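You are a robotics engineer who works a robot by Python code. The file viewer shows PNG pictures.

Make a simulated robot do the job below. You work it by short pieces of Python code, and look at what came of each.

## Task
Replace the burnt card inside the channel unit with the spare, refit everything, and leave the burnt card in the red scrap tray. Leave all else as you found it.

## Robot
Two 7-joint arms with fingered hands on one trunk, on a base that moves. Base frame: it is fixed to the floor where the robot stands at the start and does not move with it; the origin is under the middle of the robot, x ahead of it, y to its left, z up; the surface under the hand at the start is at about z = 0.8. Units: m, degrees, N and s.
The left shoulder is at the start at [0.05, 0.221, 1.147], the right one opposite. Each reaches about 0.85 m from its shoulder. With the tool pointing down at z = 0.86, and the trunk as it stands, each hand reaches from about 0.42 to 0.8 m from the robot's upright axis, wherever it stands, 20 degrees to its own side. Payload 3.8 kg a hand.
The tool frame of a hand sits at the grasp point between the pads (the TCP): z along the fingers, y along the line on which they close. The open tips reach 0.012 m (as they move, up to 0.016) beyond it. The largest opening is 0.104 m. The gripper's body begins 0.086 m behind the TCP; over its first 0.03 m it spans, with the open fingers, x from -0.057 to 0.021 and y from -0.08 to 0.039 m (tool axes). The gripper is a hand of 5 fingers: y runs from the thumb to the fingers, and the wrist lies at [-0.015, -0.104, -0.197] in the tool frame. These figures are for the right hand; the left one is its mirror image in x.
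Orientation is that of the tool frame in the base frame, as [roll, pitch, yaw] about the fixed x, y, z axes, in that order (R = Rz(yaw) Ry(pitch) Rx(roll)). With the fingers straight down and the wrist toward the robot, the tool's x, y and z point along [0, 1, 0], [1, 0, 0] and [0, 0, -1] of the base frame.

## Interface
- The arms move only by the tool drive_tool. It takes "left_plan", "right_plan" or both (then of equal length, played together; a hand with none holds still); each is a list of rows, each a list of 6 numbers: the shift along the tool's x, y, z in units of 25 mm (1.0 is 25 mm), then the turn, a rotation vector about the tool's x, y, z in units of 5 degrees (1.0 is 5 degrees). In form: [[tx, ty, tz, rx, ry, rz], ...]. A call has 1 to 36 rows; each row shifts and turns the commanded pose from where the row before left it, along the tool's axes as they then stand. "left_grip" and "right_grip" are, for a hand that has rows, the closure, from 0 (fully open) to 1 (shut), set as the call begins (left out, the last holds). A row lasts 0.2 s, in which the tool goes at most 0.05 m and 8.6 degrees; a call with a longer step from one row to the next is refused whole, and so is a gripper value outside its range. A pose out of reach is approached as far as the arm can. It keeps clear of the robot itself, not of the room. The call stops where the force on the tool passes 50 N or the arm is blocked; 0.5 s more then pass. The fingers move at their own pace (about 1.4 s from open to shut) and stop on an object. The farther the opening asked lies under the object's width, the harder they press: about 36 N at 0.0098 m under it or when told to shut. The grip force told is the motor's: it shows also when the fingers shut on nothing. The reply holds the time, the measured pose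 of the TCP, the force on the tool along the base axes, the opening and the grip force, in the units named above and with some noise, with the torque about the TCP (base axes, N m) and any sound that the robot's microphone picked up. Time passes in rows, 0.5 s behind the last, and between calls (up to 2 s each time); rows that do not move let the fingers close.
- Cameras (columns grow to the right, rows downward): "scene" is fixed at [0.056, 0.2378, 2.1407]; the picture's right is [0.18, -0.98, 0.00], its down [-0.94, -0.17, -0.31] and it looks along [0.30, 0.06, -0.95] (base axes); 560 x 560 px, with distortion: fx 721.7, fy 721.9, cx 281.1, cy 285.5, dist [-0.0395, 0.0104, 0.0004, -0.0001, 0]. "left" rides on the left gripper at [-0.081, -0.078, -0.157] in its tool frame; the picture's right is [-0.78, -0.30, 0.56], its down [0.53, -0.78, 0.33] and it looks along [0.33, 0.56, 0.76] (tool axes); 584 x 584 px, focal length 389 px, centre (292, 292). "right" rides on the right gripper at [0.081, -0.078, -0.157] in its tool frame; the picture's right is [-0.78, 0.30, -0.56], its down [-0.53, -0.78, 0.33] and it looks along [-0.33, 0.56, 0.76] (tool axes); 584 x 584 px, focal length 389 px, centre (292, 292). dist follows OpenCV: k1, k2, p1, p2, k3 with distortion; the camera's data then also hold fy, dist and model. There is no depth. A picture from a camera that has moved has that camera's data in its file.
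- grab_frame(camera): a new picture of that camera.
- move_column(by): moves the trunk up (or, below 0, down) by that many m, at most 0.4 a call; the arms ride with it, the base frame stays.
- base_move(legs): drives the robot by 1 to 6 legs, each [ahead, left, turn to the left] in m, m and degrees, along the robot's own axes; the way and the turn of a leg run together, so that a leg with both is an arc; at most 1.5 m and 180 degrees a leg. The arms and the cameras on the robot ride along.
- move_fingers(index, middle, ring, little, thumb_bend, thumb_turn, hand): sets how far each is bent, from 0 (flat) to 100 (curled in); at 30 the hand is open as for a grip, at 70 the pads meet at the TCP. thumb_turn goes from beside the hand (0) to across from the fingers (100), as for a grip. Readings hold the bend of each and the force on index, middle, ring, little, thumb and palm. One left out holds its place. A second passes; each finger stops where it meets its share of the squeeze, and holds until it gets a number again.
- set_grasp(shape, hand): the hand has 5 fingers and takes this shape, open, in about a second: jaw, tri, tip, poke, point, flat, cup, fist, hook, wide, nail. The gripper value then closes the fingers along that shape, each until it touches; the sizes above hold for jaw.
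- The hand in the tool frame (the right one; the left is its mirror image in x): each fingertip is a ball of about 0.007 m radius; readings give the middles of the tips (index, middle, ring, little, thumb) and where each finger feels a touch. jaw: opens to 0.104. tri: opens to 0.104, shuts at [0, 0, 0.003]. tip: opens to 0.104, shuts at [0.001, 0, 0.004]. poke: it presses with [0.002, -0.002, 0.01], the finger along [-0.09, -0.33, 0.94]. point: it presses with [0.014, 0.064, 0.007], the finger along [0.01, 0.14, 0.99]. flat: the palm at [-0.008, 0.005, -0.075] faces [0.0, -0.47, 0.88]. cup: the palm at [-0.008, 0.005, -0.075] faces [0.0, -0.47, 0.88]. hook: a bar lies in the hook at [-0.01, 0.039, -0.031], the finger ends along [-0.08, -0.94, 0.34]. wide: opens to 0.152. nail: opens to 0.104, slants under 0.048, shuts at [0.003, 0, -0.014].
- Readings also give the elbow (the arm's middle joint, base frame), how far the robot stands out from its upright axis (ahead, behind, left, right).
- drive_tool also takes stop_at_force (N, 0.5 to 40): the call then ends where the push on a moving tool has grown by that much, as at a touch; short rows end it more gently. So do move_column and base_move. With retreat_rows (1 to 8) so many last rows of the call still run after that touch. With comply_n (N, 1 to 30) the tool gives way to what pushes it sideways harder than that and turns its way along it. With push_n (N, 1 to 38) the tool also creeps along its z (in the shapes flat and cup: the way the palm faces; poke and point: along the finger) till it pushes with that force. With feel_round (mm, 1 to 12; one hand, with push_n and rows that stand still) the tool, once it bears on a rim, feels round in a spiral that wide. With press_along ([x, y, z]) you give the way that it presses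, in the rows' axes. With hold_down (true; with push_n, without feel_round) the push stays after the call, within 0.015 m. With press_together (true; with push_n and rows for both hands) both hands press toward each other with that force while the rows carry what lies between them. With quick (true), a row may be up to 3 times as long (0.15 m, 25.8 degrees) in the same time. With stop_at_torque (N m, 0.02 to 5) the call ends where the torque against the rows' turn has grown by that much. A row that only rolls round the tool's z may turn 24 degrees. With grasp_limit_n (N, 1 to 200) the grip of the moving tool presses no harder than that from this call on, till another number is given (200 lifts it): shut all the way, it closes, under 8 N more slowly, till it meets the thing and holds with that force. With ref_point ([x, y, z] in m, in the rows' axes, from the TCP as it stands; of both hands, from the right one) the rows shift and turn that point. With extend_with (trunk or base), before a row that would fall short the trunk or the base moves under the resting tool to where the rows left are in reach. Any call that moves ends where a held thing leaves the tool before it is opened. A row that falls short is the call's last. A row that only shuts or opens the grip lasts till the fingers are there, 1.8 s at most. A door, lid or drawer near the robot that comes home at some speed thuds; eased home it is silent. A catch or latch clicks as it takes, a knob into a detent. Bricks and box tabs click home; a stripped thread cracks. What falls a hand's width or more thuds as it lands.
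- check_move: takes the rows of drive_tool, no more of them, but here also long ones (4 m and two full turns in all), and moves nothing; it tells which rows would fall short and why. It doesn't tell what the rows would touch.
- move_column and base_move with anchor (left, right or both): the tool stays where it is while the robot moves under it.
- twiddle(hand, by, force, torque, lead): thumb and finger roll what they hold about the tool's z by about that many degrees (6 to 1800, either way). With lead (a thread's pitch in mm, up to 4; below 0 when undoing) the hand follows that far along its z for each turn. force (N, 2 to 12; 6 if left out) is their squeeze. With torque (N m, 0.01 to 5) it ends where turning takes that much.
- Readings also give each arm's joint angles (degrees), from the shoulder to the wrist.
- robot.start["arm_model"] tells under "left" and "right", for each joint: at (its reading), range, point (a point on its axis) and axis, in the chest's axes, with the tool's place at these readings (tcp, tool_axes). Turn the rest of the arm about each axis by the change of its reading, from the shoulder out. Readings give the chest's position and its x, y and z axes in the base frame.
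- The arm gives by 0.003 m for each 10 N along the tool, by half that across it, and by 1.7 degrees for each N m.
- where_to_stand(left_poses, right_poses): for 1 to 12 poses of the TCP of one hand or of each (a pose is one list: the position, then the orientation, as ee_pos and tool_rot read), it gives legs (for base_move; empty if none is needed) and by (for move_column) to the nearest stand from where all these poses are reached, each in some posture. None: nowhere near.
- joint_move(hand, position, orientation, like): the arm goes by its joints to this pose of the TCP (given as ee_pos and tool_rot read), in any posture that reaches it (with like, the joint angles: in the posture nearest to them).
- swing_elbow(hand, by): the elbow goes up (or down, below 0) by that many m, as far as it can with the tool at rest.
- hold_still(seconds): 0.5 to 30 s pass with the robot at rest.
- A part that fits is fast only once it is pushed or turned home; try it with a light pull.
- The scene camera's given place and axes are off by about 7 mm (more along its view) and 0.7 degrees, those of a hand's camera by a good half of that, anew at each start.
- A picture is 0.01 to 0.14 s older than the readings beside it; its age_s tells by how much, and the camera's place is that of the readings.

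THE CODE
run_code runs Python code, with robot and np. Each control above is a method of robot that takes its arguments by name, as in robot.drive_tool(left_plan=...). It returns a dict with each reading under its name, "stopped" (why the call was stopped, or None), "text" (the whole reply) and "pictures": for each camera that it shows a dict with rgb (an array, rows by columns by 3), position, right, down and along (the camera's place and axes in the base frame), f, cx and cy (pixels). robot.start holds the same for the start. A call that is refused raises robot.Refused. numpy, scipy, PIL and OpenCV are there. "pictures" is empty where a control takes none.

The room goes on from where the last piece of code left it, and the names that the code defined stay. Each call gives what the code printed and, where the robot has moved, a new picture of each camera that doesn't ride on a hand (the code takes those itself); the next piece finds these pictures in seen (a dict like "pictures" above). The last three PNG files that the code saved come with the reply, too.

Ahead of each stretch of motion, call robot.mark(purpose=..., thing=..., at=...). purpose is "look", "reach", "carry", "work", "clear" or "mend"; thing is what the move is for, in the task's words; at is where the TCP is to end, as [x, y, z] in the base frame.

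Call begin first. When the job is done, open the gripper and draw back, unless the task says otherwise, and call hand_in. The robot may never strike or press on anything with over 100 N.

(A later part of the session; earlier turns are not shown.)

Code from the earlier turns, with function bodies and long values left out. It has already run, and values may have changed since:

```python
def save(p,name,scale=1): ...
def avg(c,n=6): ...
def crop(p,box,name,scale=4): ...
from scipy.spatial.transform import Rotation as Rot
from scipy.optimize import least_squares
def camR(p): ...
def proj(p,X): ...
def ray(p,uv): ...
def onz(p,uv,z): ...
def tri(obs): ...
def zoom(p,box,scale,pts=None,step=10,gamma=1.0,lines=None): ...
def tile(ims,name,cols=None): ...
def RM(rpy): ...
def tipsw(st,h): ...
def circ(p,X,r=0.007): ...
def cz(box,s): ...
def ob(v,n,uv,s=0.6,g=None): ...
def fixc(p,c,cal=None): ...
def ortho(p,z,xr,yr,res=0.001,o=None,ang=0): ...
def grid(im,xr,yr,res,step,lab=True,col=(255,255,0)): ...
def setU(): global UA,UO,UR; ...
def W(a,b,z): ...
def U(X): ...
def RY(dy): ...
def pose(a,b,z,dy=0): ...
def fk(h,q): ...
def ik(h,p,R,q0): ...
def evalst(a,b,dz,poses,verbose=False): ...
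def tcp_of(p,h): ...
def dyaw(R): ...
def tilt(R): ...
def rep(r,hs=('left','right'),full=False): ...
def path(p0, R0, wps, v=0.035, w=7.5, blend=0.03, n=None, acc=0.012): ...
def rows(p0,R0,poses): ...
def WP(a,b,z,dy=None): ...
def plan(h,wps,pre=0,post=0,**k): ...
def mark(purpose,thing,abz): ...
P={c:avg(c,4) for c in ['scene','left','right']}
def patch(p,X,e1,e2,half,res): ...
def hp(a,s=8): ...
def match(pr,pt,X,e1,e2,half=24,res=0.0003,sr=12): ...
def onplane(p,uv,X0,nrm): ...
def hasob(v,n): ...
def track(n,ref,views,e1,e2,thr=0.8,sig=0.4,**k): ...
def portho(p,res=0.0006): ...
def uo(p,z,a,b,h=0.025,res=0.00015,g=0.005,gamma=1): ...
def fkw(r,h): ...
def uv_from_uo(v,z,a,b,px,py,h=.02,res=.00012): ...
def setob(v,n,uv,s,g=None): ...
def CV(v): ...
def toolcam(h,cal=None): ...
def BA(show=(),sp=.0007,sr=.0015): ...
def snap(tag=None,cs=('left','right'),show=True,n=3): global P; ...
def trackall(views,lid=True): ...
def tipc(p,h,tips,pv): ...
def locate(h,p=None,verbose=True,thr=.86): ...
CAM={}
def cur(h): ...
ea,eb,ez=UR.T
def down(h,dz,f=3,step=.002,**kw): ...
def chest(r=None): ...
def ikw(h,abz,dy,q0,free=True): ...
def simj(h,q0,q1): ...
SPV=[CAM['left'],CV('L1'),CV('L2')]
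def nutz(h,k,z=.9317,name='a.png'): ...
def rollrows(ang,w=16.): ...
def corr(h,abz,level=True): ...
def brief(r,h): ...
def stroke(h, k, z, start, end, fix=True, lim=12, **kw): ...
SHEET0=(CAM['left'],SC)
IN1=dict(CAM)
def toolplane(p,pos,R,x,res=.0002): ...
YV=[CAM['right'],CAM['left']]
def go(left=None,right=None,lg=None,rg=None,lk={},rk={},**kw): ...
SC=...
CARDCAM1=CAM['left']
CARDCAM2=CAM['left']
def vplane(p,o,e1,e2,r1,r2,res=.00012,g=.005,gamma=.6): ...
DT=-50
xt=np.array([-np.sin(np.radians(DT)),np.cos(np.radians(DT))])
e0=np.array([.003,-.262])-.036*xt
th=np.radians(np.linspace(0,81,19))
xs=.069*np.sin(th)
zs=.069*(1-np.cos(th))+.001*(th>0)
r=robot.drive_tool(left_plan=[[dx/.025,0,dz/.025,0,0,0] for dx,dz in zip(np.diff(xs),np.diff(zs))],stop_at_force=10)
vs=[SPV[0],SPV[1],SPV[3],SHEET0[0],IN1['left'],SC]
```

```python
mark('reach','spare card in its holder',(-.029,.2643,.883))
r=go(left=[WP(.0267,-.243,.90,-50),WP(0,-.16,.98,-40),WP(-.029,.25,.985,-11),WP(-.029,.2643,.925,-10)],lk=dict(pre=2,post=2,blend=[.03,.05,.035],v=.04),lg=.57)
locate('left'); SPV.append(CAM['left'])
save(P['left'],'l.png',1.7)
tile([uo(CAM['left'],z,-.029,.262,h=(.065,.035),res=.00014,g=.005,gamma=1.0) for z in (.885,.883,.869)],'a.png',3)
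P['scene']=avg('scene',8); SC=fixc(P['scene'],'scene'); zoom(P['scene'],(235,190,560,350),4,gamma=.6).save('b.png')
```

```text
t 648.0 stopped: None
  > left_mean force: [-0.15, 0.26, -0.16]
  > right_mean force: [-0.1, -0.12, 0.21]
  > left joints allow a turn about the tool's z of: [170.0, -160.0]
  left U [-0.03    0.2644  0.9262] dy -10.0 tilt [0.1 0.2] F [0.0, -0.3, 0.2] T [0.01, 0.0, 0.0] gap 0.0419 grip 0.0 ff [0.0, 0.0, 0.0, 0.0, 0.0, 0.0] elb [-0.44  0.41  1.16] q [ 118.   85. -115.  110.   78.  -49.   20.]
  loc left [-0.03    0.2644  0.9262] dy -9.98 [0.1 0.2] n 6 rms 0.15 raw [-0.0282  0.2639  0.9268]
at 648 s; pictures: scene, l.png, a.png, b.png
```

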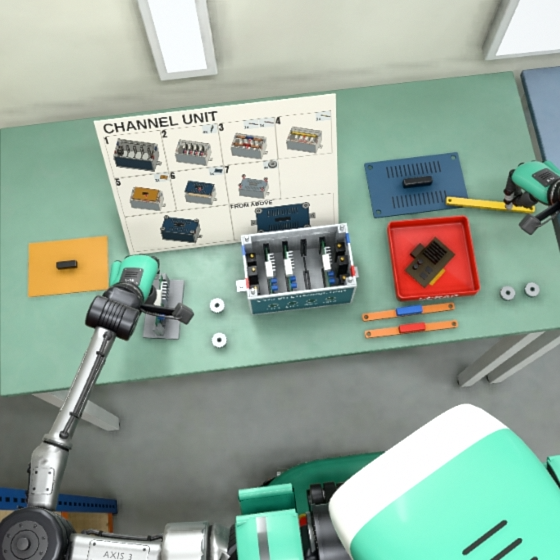

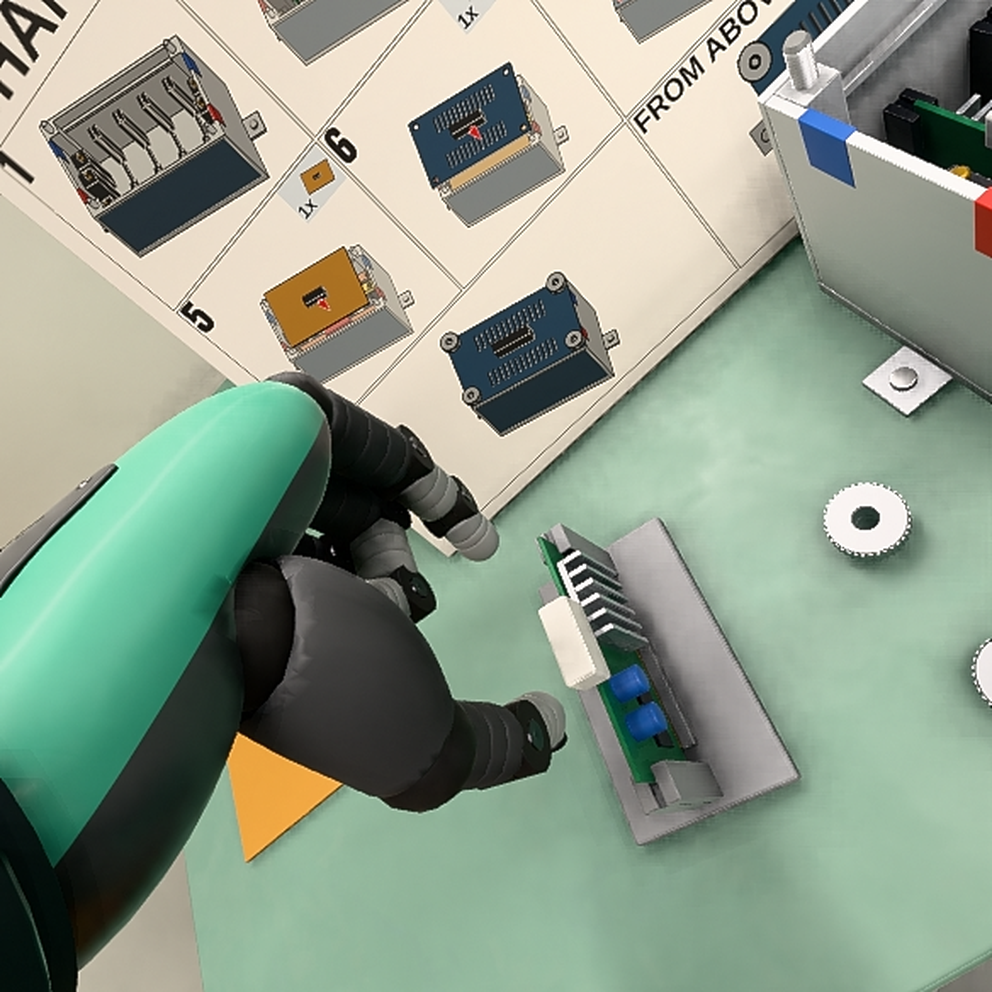

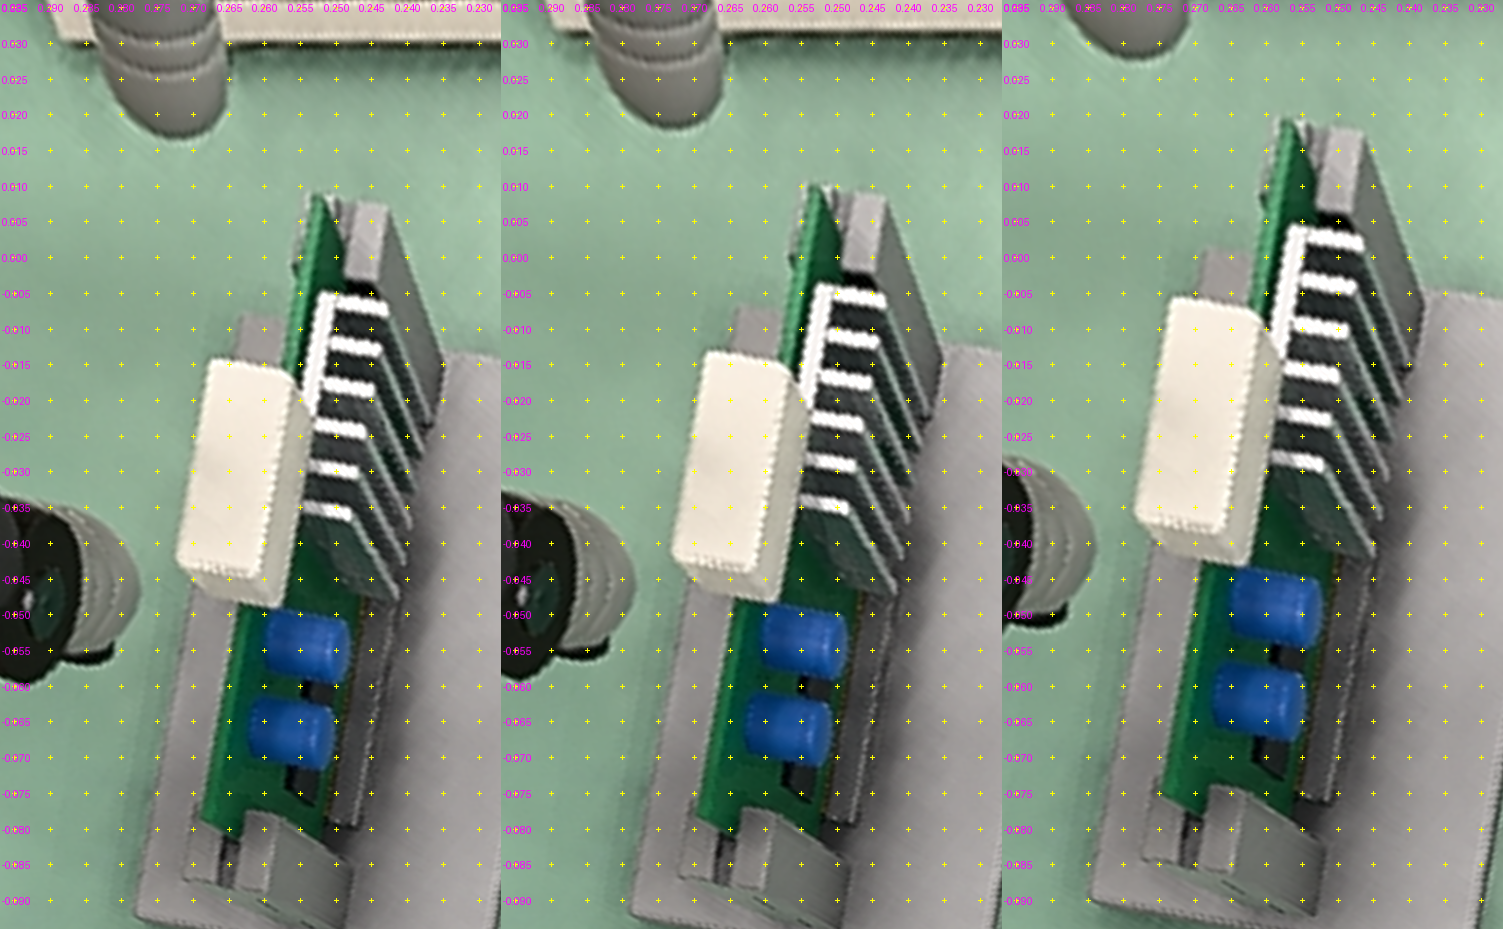

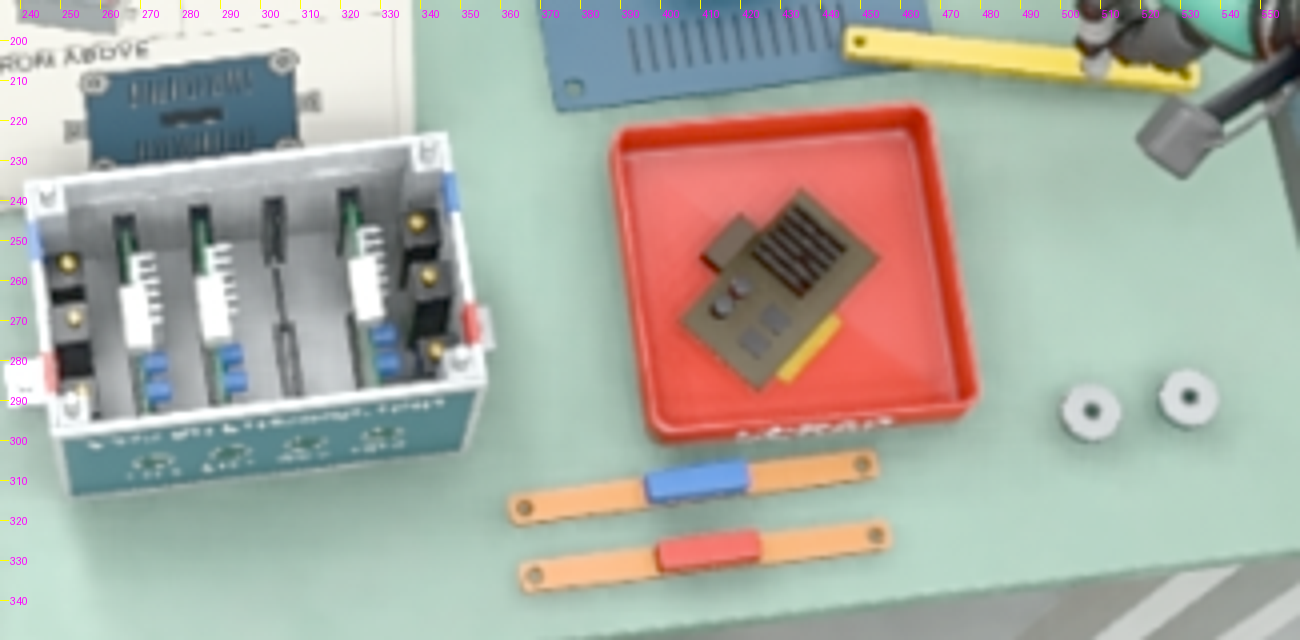

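```python
r=go(left=[WP(-.0286,.2644,.8835,-10)],lk=dict(v=.01,acc=.004),stop_at_force=4)
p,R=locate('left')
first=corr('left',(-.0286,.2644,.8835)) if np.linalg.norm(U(p)-[-.0286,.2644,.8835])>.001 else [0.]*6
r=robot.drive_tool(left_plan=[first,[0.]*6],left_grip=1.,grasp_limit_n=25); rep(r,['left']); print(r['left_fingertips'])
G_sp=locate('left'); SPCAM0=CAM['left']
mark('carry','spare card',(0,-.018,.883))
r=robot.drive_tool(left_plan=[[0,0,-.0025/.025,0,0,0]]*7,stop_at_force=25); rep(r,['left']); print(r['left_fingertips'])
locate('left'); SPCAM1=CAM['left']
tile([zoom(SPCAM0,(230,250,480,530),3.4,gamma=.8),zoom(SPCAM1,(230,250,480,530),3.4,gamma=.8)],'a.png')
```

```text
t 650.2 stopped: None
  > left joints allow a turn about the tool's z of: [170.0, -160.0]
  left U [-0.0282  0.2647  0.883 ] dy -10.0 tilt [0.2 0.2] F [0.7, 0.4, -0.1] T [0.0, 0.0, 0.0] gap 0.0419 grip 0.0 ff [0.1, 0.1, 0.0, 0.0, 0.0, 0.0] elb [-0.43  0.4   1.15] q [ 112.   84. -117.  109.   74.  -43.   22.]
  loc left [-0.0282  0.2647  0.883 ] dy -10.03 [0.2  0.23] n 1 rms 0.03 raw [-0.0283  0.265   0.8832]
t 652.0 stopped: None
  > left_mean force: [0.54, 0.15, 0.03]
  > left_touch: [[-0.0005, 0.0142, 0.0036], -, -, -, [-0.0005, -0.0155, 0.0034]]
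  > right_mean force: [0.18, 0.3, 0.17]
  > left joints allow a turn about the tool's z of: [170.0, -160.0]
  left U [-0.0288  0.265   0.8822] dy -9.9 tilt [0.2 0.2] F [0.7, 0.3, 0.1] T [0.01, -0.01, 0.02] gap 0.0215 grip 25.3 ff [23.2, 0.0, 0.0, 0.0, 22.5, 0.0] elb [-0.43  0.41  1.15] q [ 112.   84. -117.  109.   73.  -43.   23.]
[[-0.0009, 0.0172, 0.0037], [0.0081, -0.0032, -0.0537], [0.0247, -0.0071, -0.0623], [0.0359, -0.0077, -0.0684], [-0.0003, -0.0199, 0.0034]]
  loc left [-0.0288  0.265   0.8822] dy -9.95 [0.22 0.22] n 1 rms 0.04 raw [-0.0286  0.2653  0.8828]
t 653.7 stopped: None
  > left_touch: [[-0.0007, 0.0133, 0.0042], -, -, -, [-0.0003, -0.0156, 0.0022]]
  > left joints allow a turn about the tool's z of: [170.0, -160.0]
  left U [-0.0285  0.2645  0.8999] dy -10.0 tilt [0.2 0.1] F [-0.5, 0.0, -0.4] T [-0.02, -0.01, 0.01] gap 0.0214 grip 24.7 ff [23.4, 0.0, 0.1, 0.0, 23.4, 0.0] elb [-0.43  0.41  1.15] q [ 114.   84. -115.  110.   75.  -45.   21.]
[[-0.0009, 0.0172, 0.0037], [0.0082, -0.0024, -0.0578], [0.0257, -0.005, -0.0651], [0.037, -0.0048, -0.0698], [-0.0003, -0.0199, 0.0034]]
  loc left [-0.0285  0.2645  0.8999] dy -10.01 [0.17 0.13] n 4 rms 0.17 raw [-0.0269  0.2637  0.9001]
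at 654 s; pictures: scene, a.png
```

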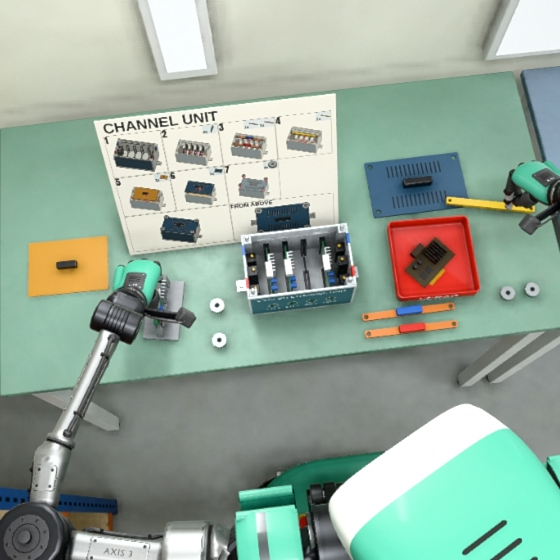

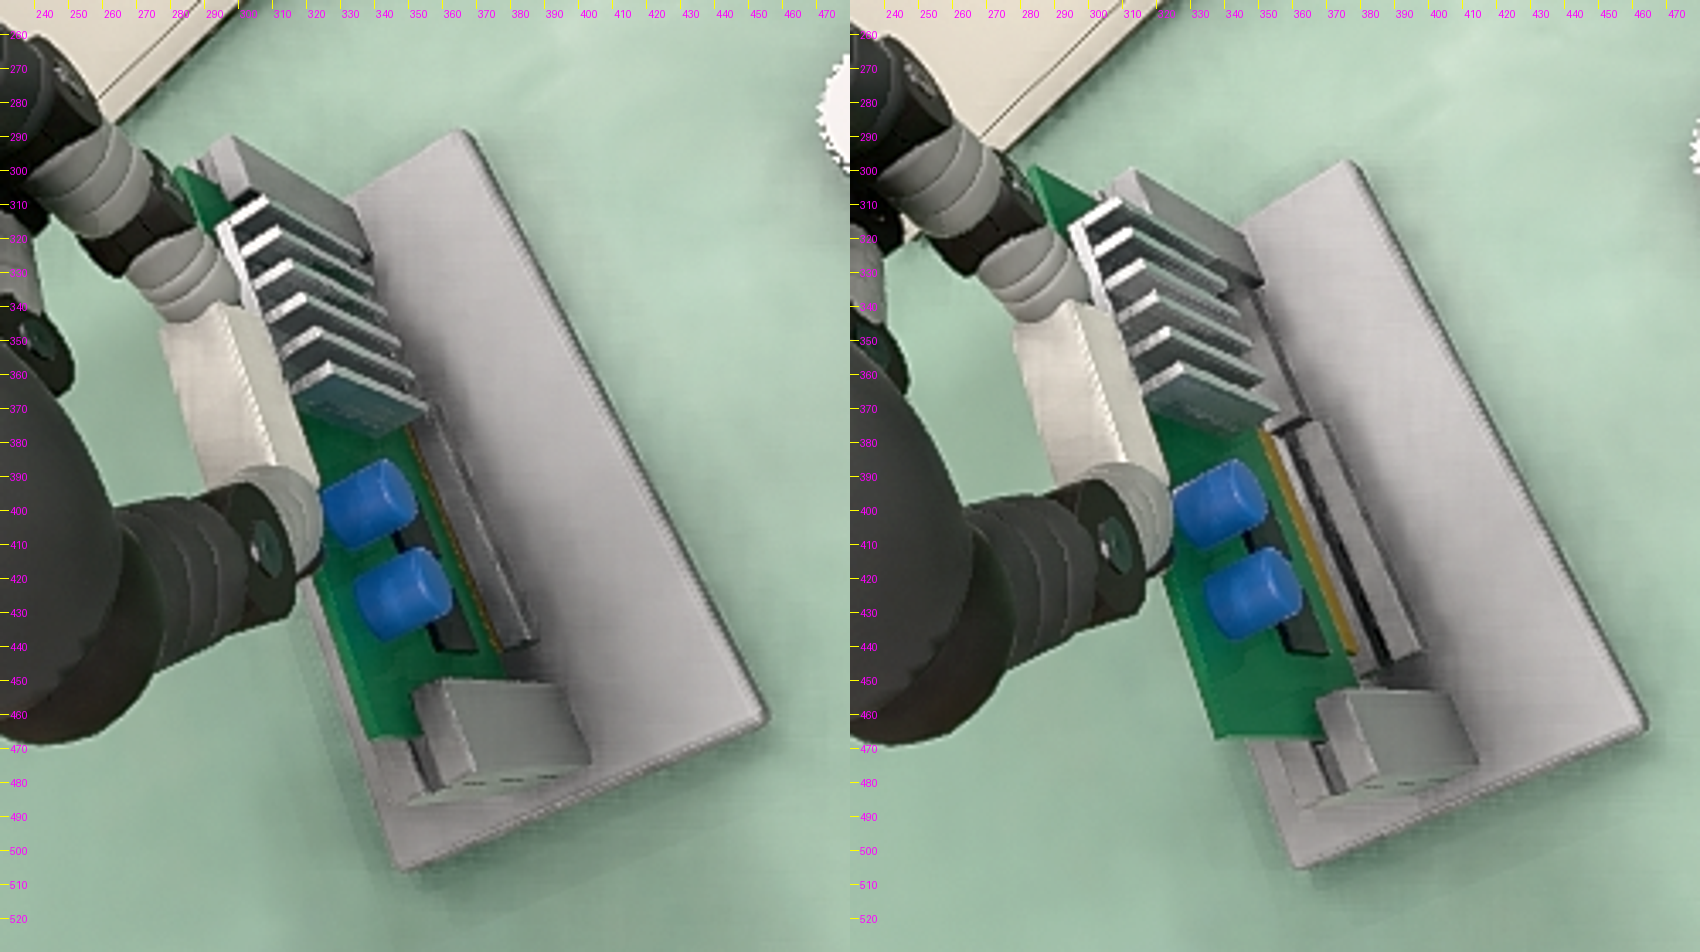

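```python
r=go(left=[WP(-.0285,.2645,.965,-10),WP(-.027,.255,1.025,-9),WP(0,-.01,1.025,0),WP(.001,-.018,.985,0),WP(.001,-.018,.952,0)],lk=dict(post=2,blend=[.01,.03,.03,.01],v=.028,acc=.007))
p,R=locate('left'); SPCAM2=CAM['left']
tile([zoom(CARDCAM2,(250,270,440,490),4.5,gamma=.5),zoom(SPCAM2,(250,270,440,490),4.5,gamma=.6)],'a.png')
```

```text
t 658.2 stopped: None
  > left_mean force: [0.04, -0.12, -0.69]
  > left_touch: [[-0.0012, 0.0136, 0.0045], -, -, -, [0.0001, -0.0155, 0.0031]]
  > right_mean force: [0.34, 0.19, -0.17]
  > left joints allow a turn about the tool's z of: [170.0, -140.0]
  left U [ 0.0015 -0.0186  0.9547] dy -0.0 tilt [-0.2 -0.5] F [0.2, 0.3, -0.2] T [-0.01, 0.01, 0.02] gap 0.0212 grip 25.1 ff [23.2, 0.0, 0.0, 0.1, 23.1, 0.0] elb [-0.26  0.28  1.22] q [ 116.   39. -110.  109.   64.  -66.   79.]
  loc left [ 0.0015 -0.0186  0.9547] dy -0.01 [-0.23 -0.48] n 9 rms 0.14 raw [ 0.0017 -0.0184  0.9556]
at 658 s; pictures: scene, a.png
```

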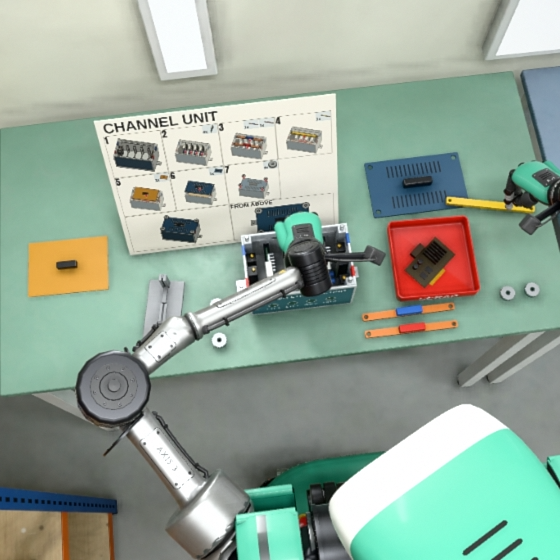

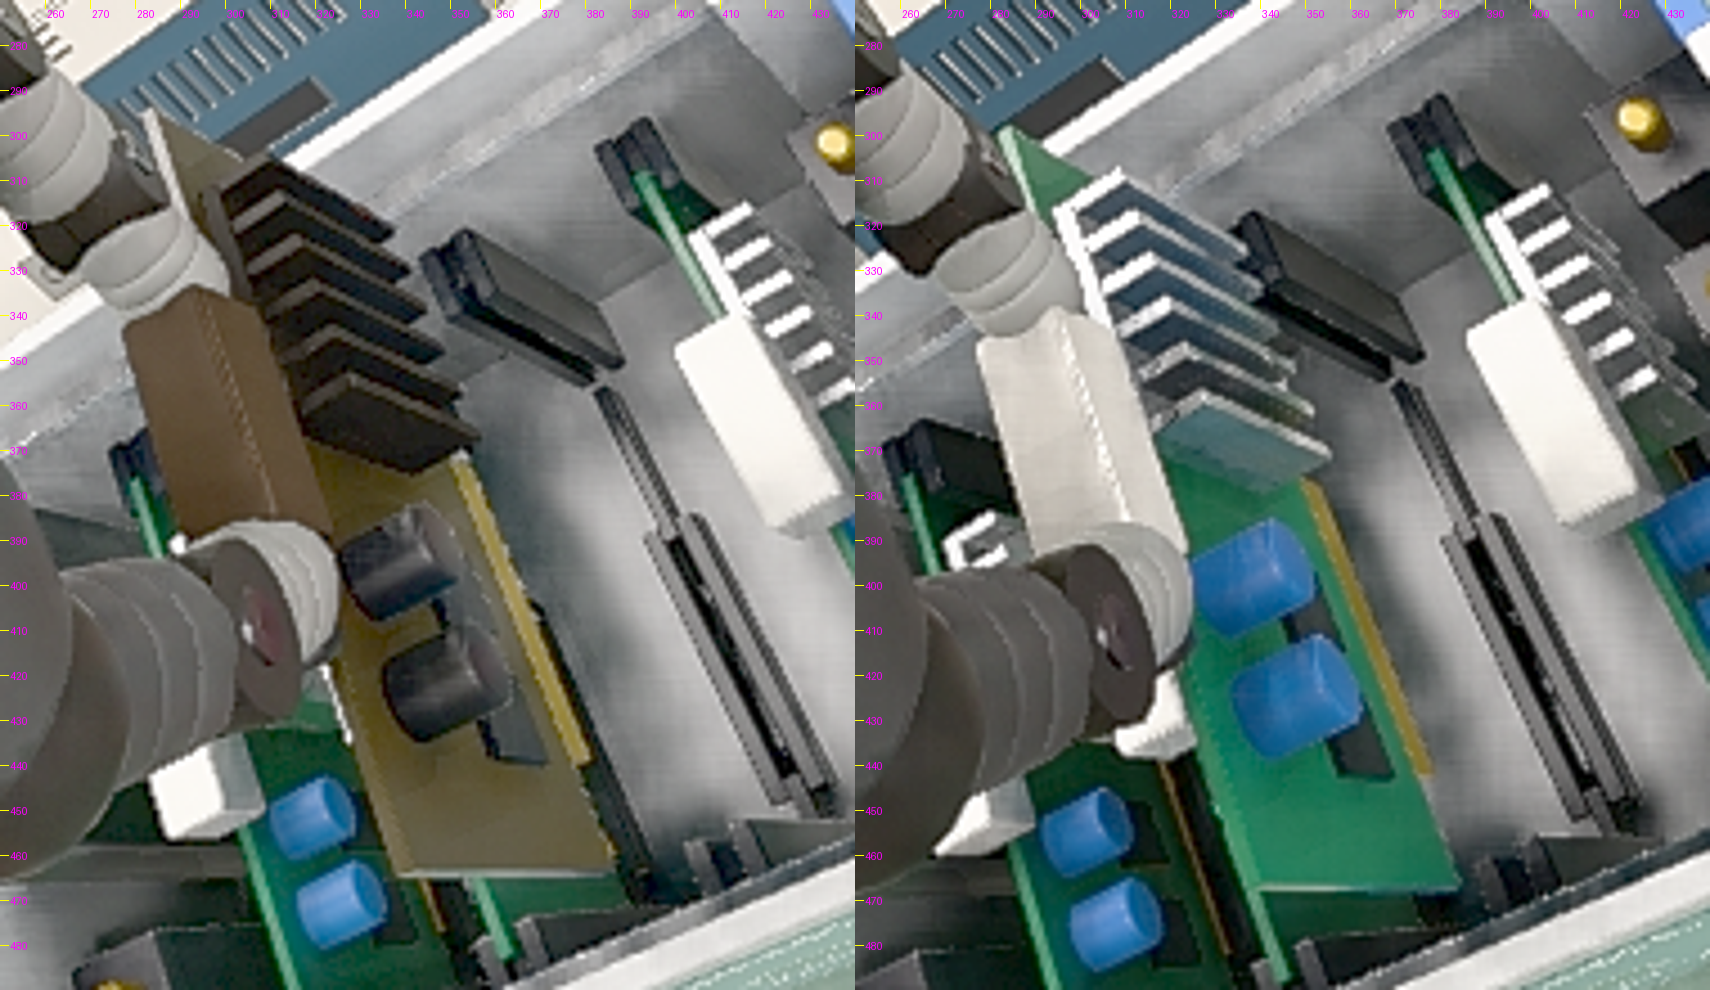

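```python
boxes=[(272,286,296,310),(328,452,352,476),(372,452,396,476),(366,426,390,450),(340,364,364,388)]
tile([zoom(c,b,14,gamma=g,step=4) for c,g in [(CARDCAM1,.5),(CARDCAM2,.5),(SPCAM2,.7)] for b in boxes],'a.png',5)
```

```text
at 658 s; pictures: a.png
```

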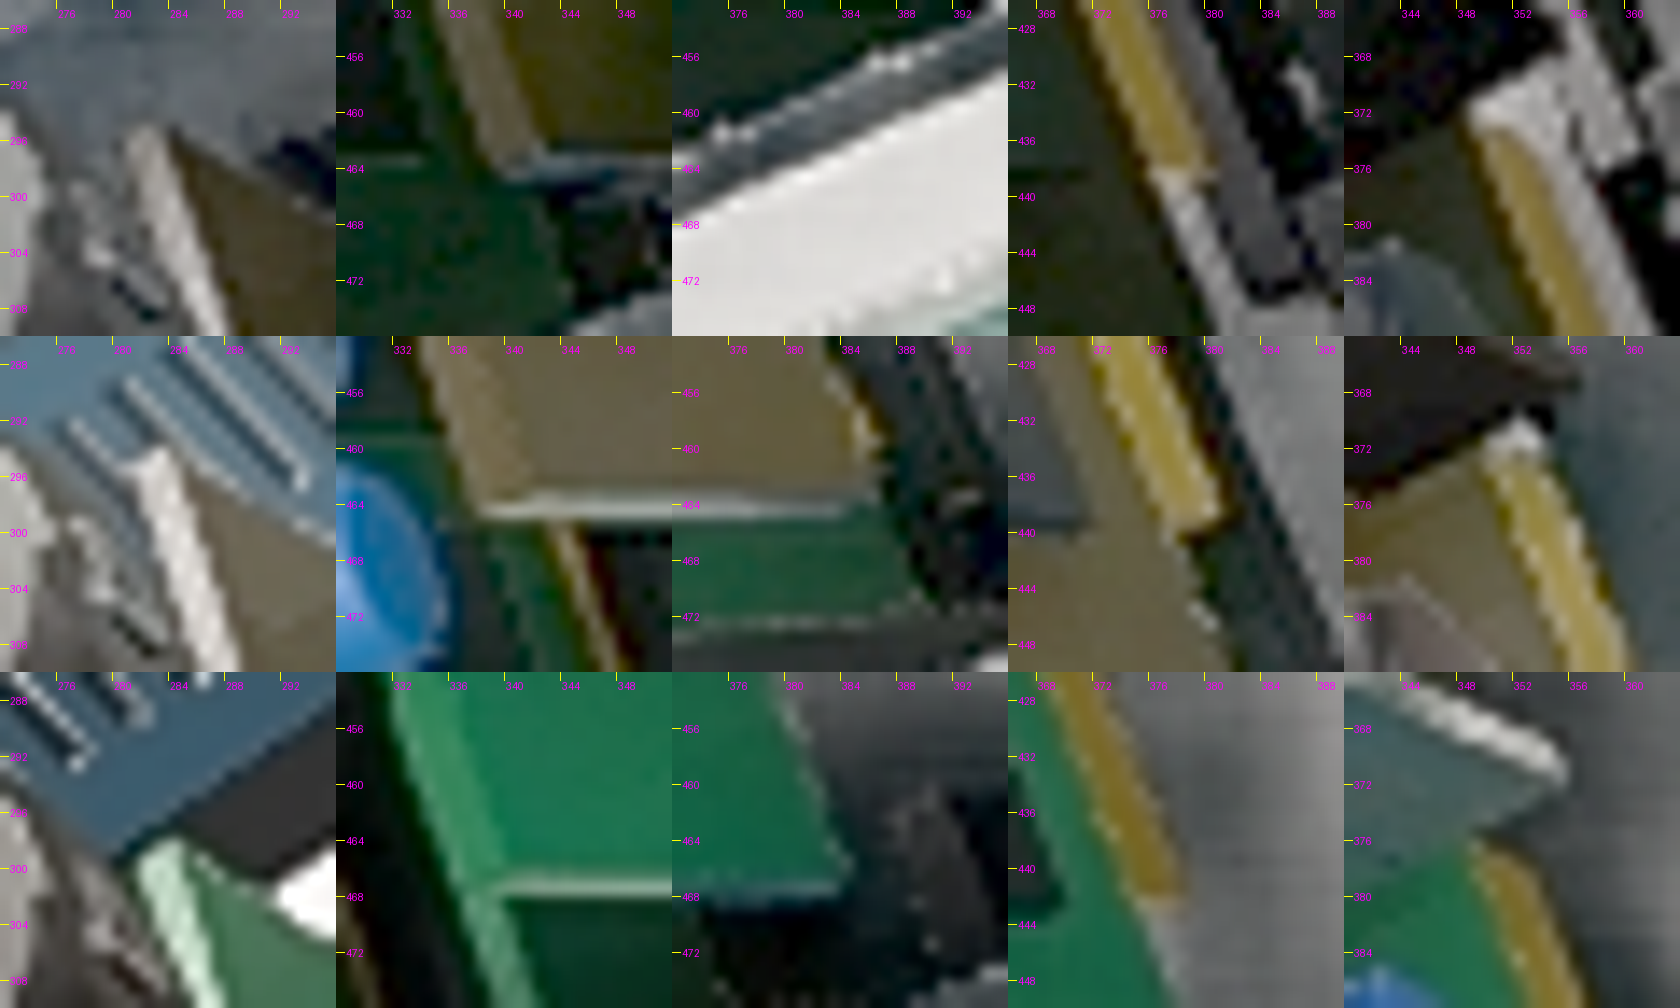

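```python
c1=dict(A=(283.7,294.6),B=(342.7,462.3),D=(379.8,437.8),E=(352.6,373.3))
c2=dict(A=(283.8,293.7),B=(342.0,463.0),C=(387.0,463.0),D=(381.2,438.5),E=(353.7,372.6))
c3=dict(A=(284.4,297.5),B=(340.5,466.2),C=(384.7,466.2),D=(378.2,441.8),E=(352.5,377.2))
for k,uv in c1.items(): print(k,U(onplane(CARDCAM1,uv,W(0,-.019,0),eb)))
# the seated card 4 as a check of the plane and length
def fitcard(cam,obs,M,z0):
    ks=list(obs)
    def Xs(x,ks=ks): return np.array([W(*(x[:3]+Rot.from_rotvec(x[3:]).apply(M[k]))) for k in ks])
    f=lambda x:np.r_[((proj(cam,Xs(x))-np.array([obs[k] for k in ks]))/.35).ravel(),(x[2]-z0)/.0006,x[3]/.05,x[4]/.01,x[5]/.03]
    s=least_squares(f,[0,-.018,z0,0,0,0.]); sd=np.sqrt(np.diag(np.linalg.inv(s.jac.T@s.jac)))
    print('pos',s.x[:3],'rot',np.degrees(s.x[3:]).round(2),'sd',(sd[:3]*1000).round(2),np.degrees(sd[3:]).round(2),'res',(f(s.x)[:-4]*.35).round(1)); return s.x
M=dict(A=(.048,-.001,0),B=(-.048,-.001,0),C=(-.048,-.001,-.054),D=(-.036,-.001,-.062),E=(.008,-.001,-.062))
x1=fitcard(CARDCAM1,c1,M,.870+.018); x2=fitcard(CARDCAM2,c2,M,.870+.092); x3=fitcard(SPCAM2,c3,M,.9547-.0125)
```

```text
A [ 0.0488 -0.019   0.8867]
B [-0.0483 -0.019   0.8894]
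D [-0.0349 -0.019   0.832 ]
E [ 0.0071 -0.019   0.831 ]
pos [ 0.0005 -0.0172  0.8864] rot [ 1.4  -1.35 -1.3 ] sd [0.16 0.22 0.39] [0.2  0.17 0.17] res [-0.3 -0.3  0.  -0.2  0.3  1.2 -0.2 -0.8]
pos [ 0.0002 -0.017   0.9624] rot [ 0.53 -0.62 -1.35] sd [0.15 0.21 0.37] [0.19 0.16 0.16] res [-0.4 -0.1  0.3  0.1 -1.3 -1.7  0.9  1.7  0.5  0.2]
pos [ 0.0006 -0.0175  0.9407] rot [ 0.74 -0.27 -1.65] sd [0.15 0.21 0.37] [0.19 0.16 0.16] res [-0.7 -0.5  0.4  0.1 -1.5 -1.2  1.5  2.2  0.1 -0.6]
at 658 s; pictures: none, as the robot has not moved
```

```python
camf=YV[-1]; pf_,Rf_=tcp_of(camf,'left')
k17=lambda x,y:(x/1.7,y/1.7)
# card corners in the flat view
zoom(camf,(270,220,480,470),5,gamma=.6).save('a.png')
xt3=UR@np.r_[xt,0]; yt3=np.cross(xt3,ez); pin=W(.0267,-.2431,.8137); tipb=W(*e0,.8045)
up=pin-tipb; up-=yt3*(up@yt3); print(np.linalg.norm(up)); up/=np.linalg.norm(up)
vplane(camf,pin+np.cross(up,yt3)*.0,yt3,up,(-.06,.06),(-.085,.015),gamma=.6).save('b.png')
```

```text
0.06693916897819309
at 658 s; pictures: a.png, b.png
```

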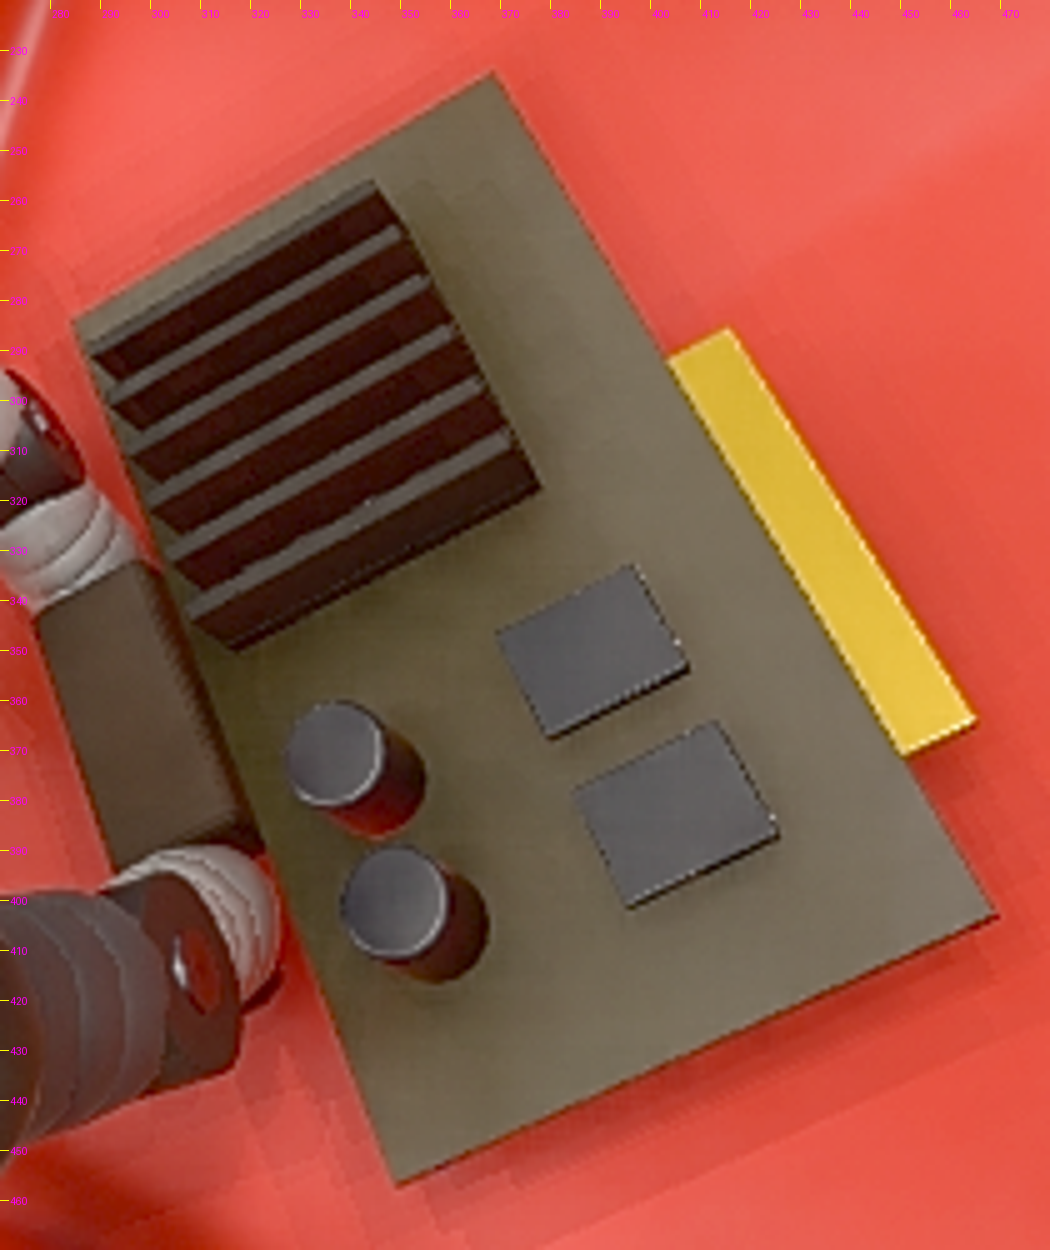

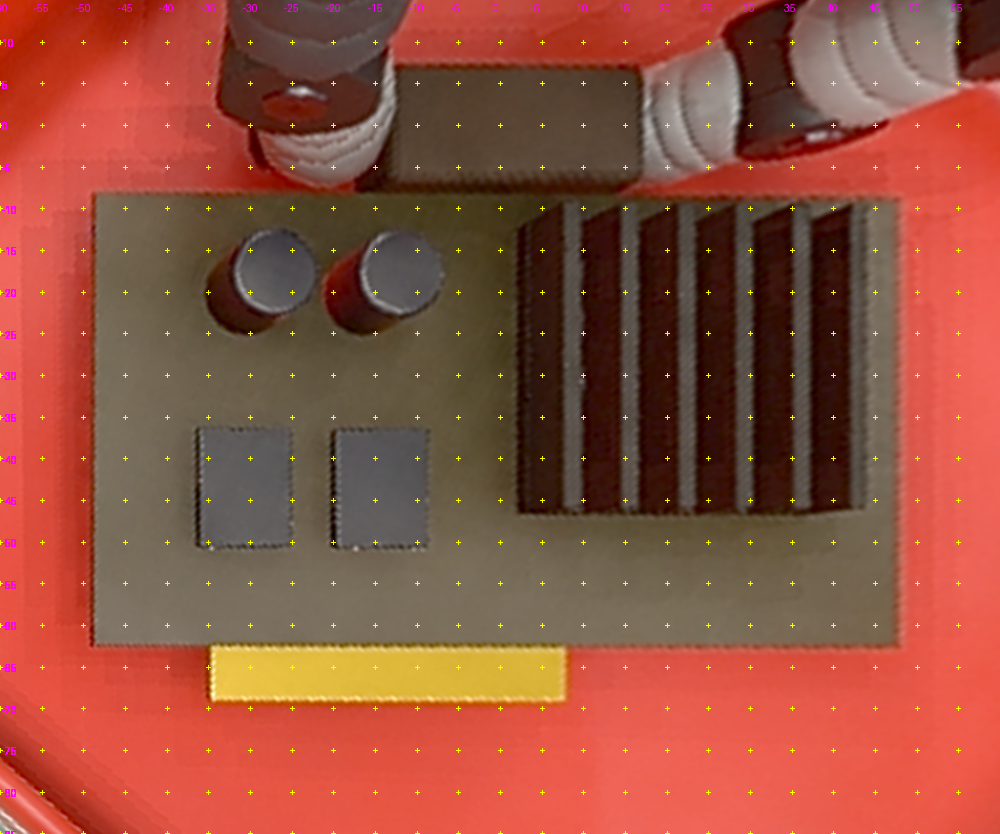

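```python
for t in (-.001,-.0004):
    M=dict(A=(.048,-.001,0),B=(-.048,-.001,0),C=(-.048,-.001,-.054),D=(-.034,t,-.061),E=(.0082,t,-.061))
    x1=fitcard(CARDCAM1,c1,M,.870+.018); x2=fitcard(CARDCAM2,c2,M,.870+.092); x3=fitcard(SPCAM2,c3,M,.9547-.0125)
    for nm,x in [('burnt in guides',x1),('burnt above',x2),('spare',x3)]:
        print(nm,[ (x[:3]+Rot.from_rotvec(x[3:]).apply(q)).round(4) for q in [(.048,0,-.054),(-.048,0,-.054)]])
tile([uo(c,.869,0,-.018,h=(.062,.045),res=.00013,g=.005,gamma=.45) for c in (CARDCAM2,SPCAM2)],'a.png')
```

```text
pos [ 0.     -0.0179  0.8878] rot [ 1.28 -0.16 -0.79] sd [0.16 0.22 0.39] [0.2  0.17 0.17] res [-0.2 -0.1  0.1  0.  -0.2 -0.1  0.3  0.2]
pos [-0.     -0.0173  0.963 ] rot [ 0.41  0.21 -1.07] sd [0.14 0.21 0.37] [0.19 0.16 0.16] res [-0.1  0.1  0.2  0.1 -0.4 -0.4 -0.2 -0.4  0.6  0.7]
pos [ 0.0004 -0.0179  0.9413] rot [ 0.63  0.57 -1.36] sd [0.14 0.21 0.37] [0.19 0.16 0.16] res [-0.4 -0.3  0.3  0.  -0.6  0.2  0.5  0.1  0.2 -0.1]
burnt in guides [array([ 0.0482, -0.0173,  0.834 ]), array([-0.0478, -0.016 ,  0.8337])]
burnt above [array([ 0.0478, -0.0178,  0.9088]), array([-0.0482, -0.016 ,  0.9092])]
spare [array([ 0.0479, -0.0184,  0.8869]), array([-0.0481, -0.0161,  0.8878])]
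pos [ 0.     -0.0179  0.8878] rot [ 0.72 -0.15 -0.79] sd [0.16 0.22 0.39] [0.2  0.17 0.17] res [-0.2 -0.1  0.1  0.  -0.2 -0.1  0.3  0.2]
pos [-0.     -0.0173  0.963 ] rot [-0.01  0.2  -1.18] sd [0.14 0.21 0.37] [0.19 0.16 0.16] res [ 0.   0.   0.   0.2  0.1 -0.6 -0.5 -0.3  0.4  0.8]
pos [ 0.0004 -0.0179  0.9413] rot [ 0.2   0.56 -1.47] sd [0.14 0.21 0.37] [0.19 0.16 0.16] res [-0.3 -0.3  0.1  0.1 -0.1 -0.1  0.2  0.2  0.  -0. ]
burnt in guides [array([ 0.0482, -0.0179,  0.834 ]), array([-0.0478, -0.0165,  0.8337])]
burnt above [array([ 0.0478, -0.0183,  0.9088]), array([-0.0482, -0.0163,  0.9091])]
spare [array([ 0.0479, -0.0189,  0.8868]), array([-0.0481, -0.0164,  0.8878])]
at 658 s; pictures: a.png
```

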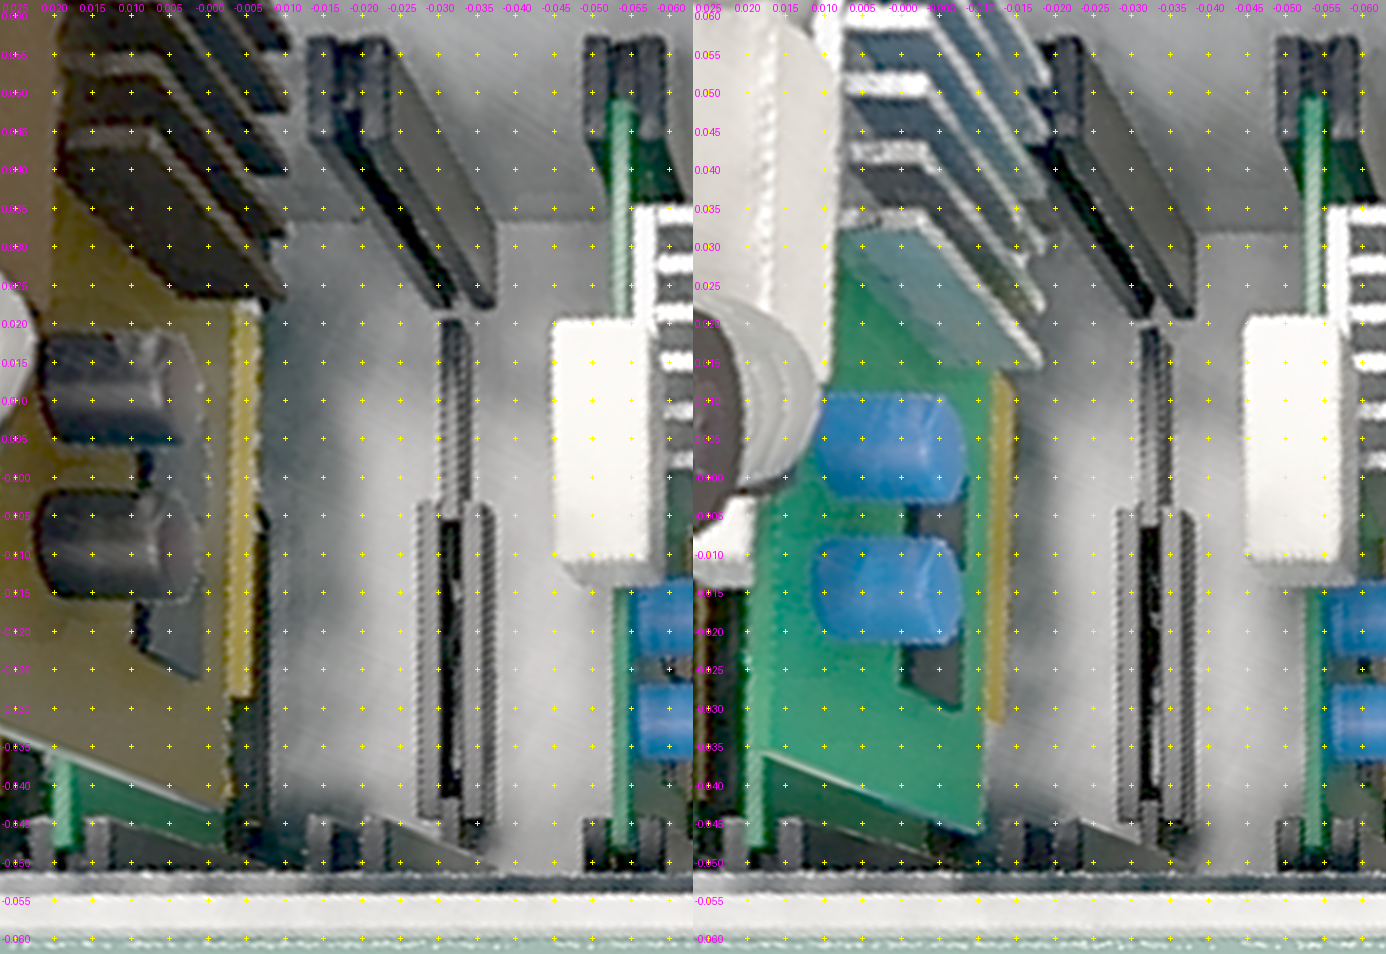

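```python
def relmove(h,d,rot=(0,0,0),n=3,post=1,**kw):
    # shift d (unit axes, m) and turn rot (unit axes, deg) about the TCP
    p,R=cur(h); Rt=Rot.from_rotvec(UR@np.radians(rot)).as_matrix()@R; pt=p+UR@np.array(d)
    ts=(1-np.cos(np.pi*np.arange(1,n+1)/n))/2; rv=Rot.from_matrix(Rt@R.T).as_rotvec()
    pl=rows(p,R,[(p+(pt-p)*t,Rot.from_rotvec(rv*t).as_matrix()@R) for t in ts])+[[0.]*6]*post
    r=robot.drive_tool(**{h+'_plan':pl},**kw); rep(r,[h]); return r
p3,R3=tcp_of(fixc(P['left'],'x',{'x':np.zeros(6)}),'left'); p3,R3=cur('left')
Mb=[R3.T@(W(*(x3[:3]+Rot.from_rotvec(x3[3:]).apply(q)))-p3) for q in [(.048,0,-.054),(-.048,0,-.054),(.048,0,0),(-.048,0,0)]]
def cardnow():
    p,R=locate('left'); print('   card corners',[U(p+R@m).round(4) for m in Mb])
r=relmove('left',(-.0005,-.0003,-.0135),(-.3,-.5,1.3),n=4,stop_at_force=3)
cardnow()
tile([zoom(CAM['left'],(270,280,420,490),5,gamma=.5),uo(CAM['left'],.869,0,-.018,h=(.062,.035),res=.00012,g=.005,gamma=.5)],'a.png')
```

```text
t 659.6 stopped: None
  > left_touch: [[-0.0006, 0.0141, 0.0043], -, -, -, [-0.0011, -0.0165, 0.0027]]
  > left joints allow a turn about the tool's z of: [200.0, -130.0]
  left U [ 0.001  -0.0184  0.9402] dy 1.4 tilt [ 0.4 -0.4] F [0.2, -0.6, 0.2] T [0.0, 0.01, -0.02] gap 0.0212 grip 25.1 ff [23.1, 0.0, 0.0, 0.0, 23.1, 0.1] elb [-0.25  0.28  1.21] q [ 114.   39. -110.  110.   61.  -66.   82.]
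  loc left [ 0.001  -0.0184  0.9402] dy 1.42 [ 0.41 -0.44] n 11 rms 0.12 raw [ 0.0011 -0.0182  0.9409]
   card corners [array([ 0.048 , -0.0175,  0.8729]), array([-0.048 , -0.0174,  0.8727]), array([ 0.048 , -0.0177,  0.9269]), array([-0.048 , -0.0176,  0.9267])]
at 660 s; pictures: scene, a.png
```

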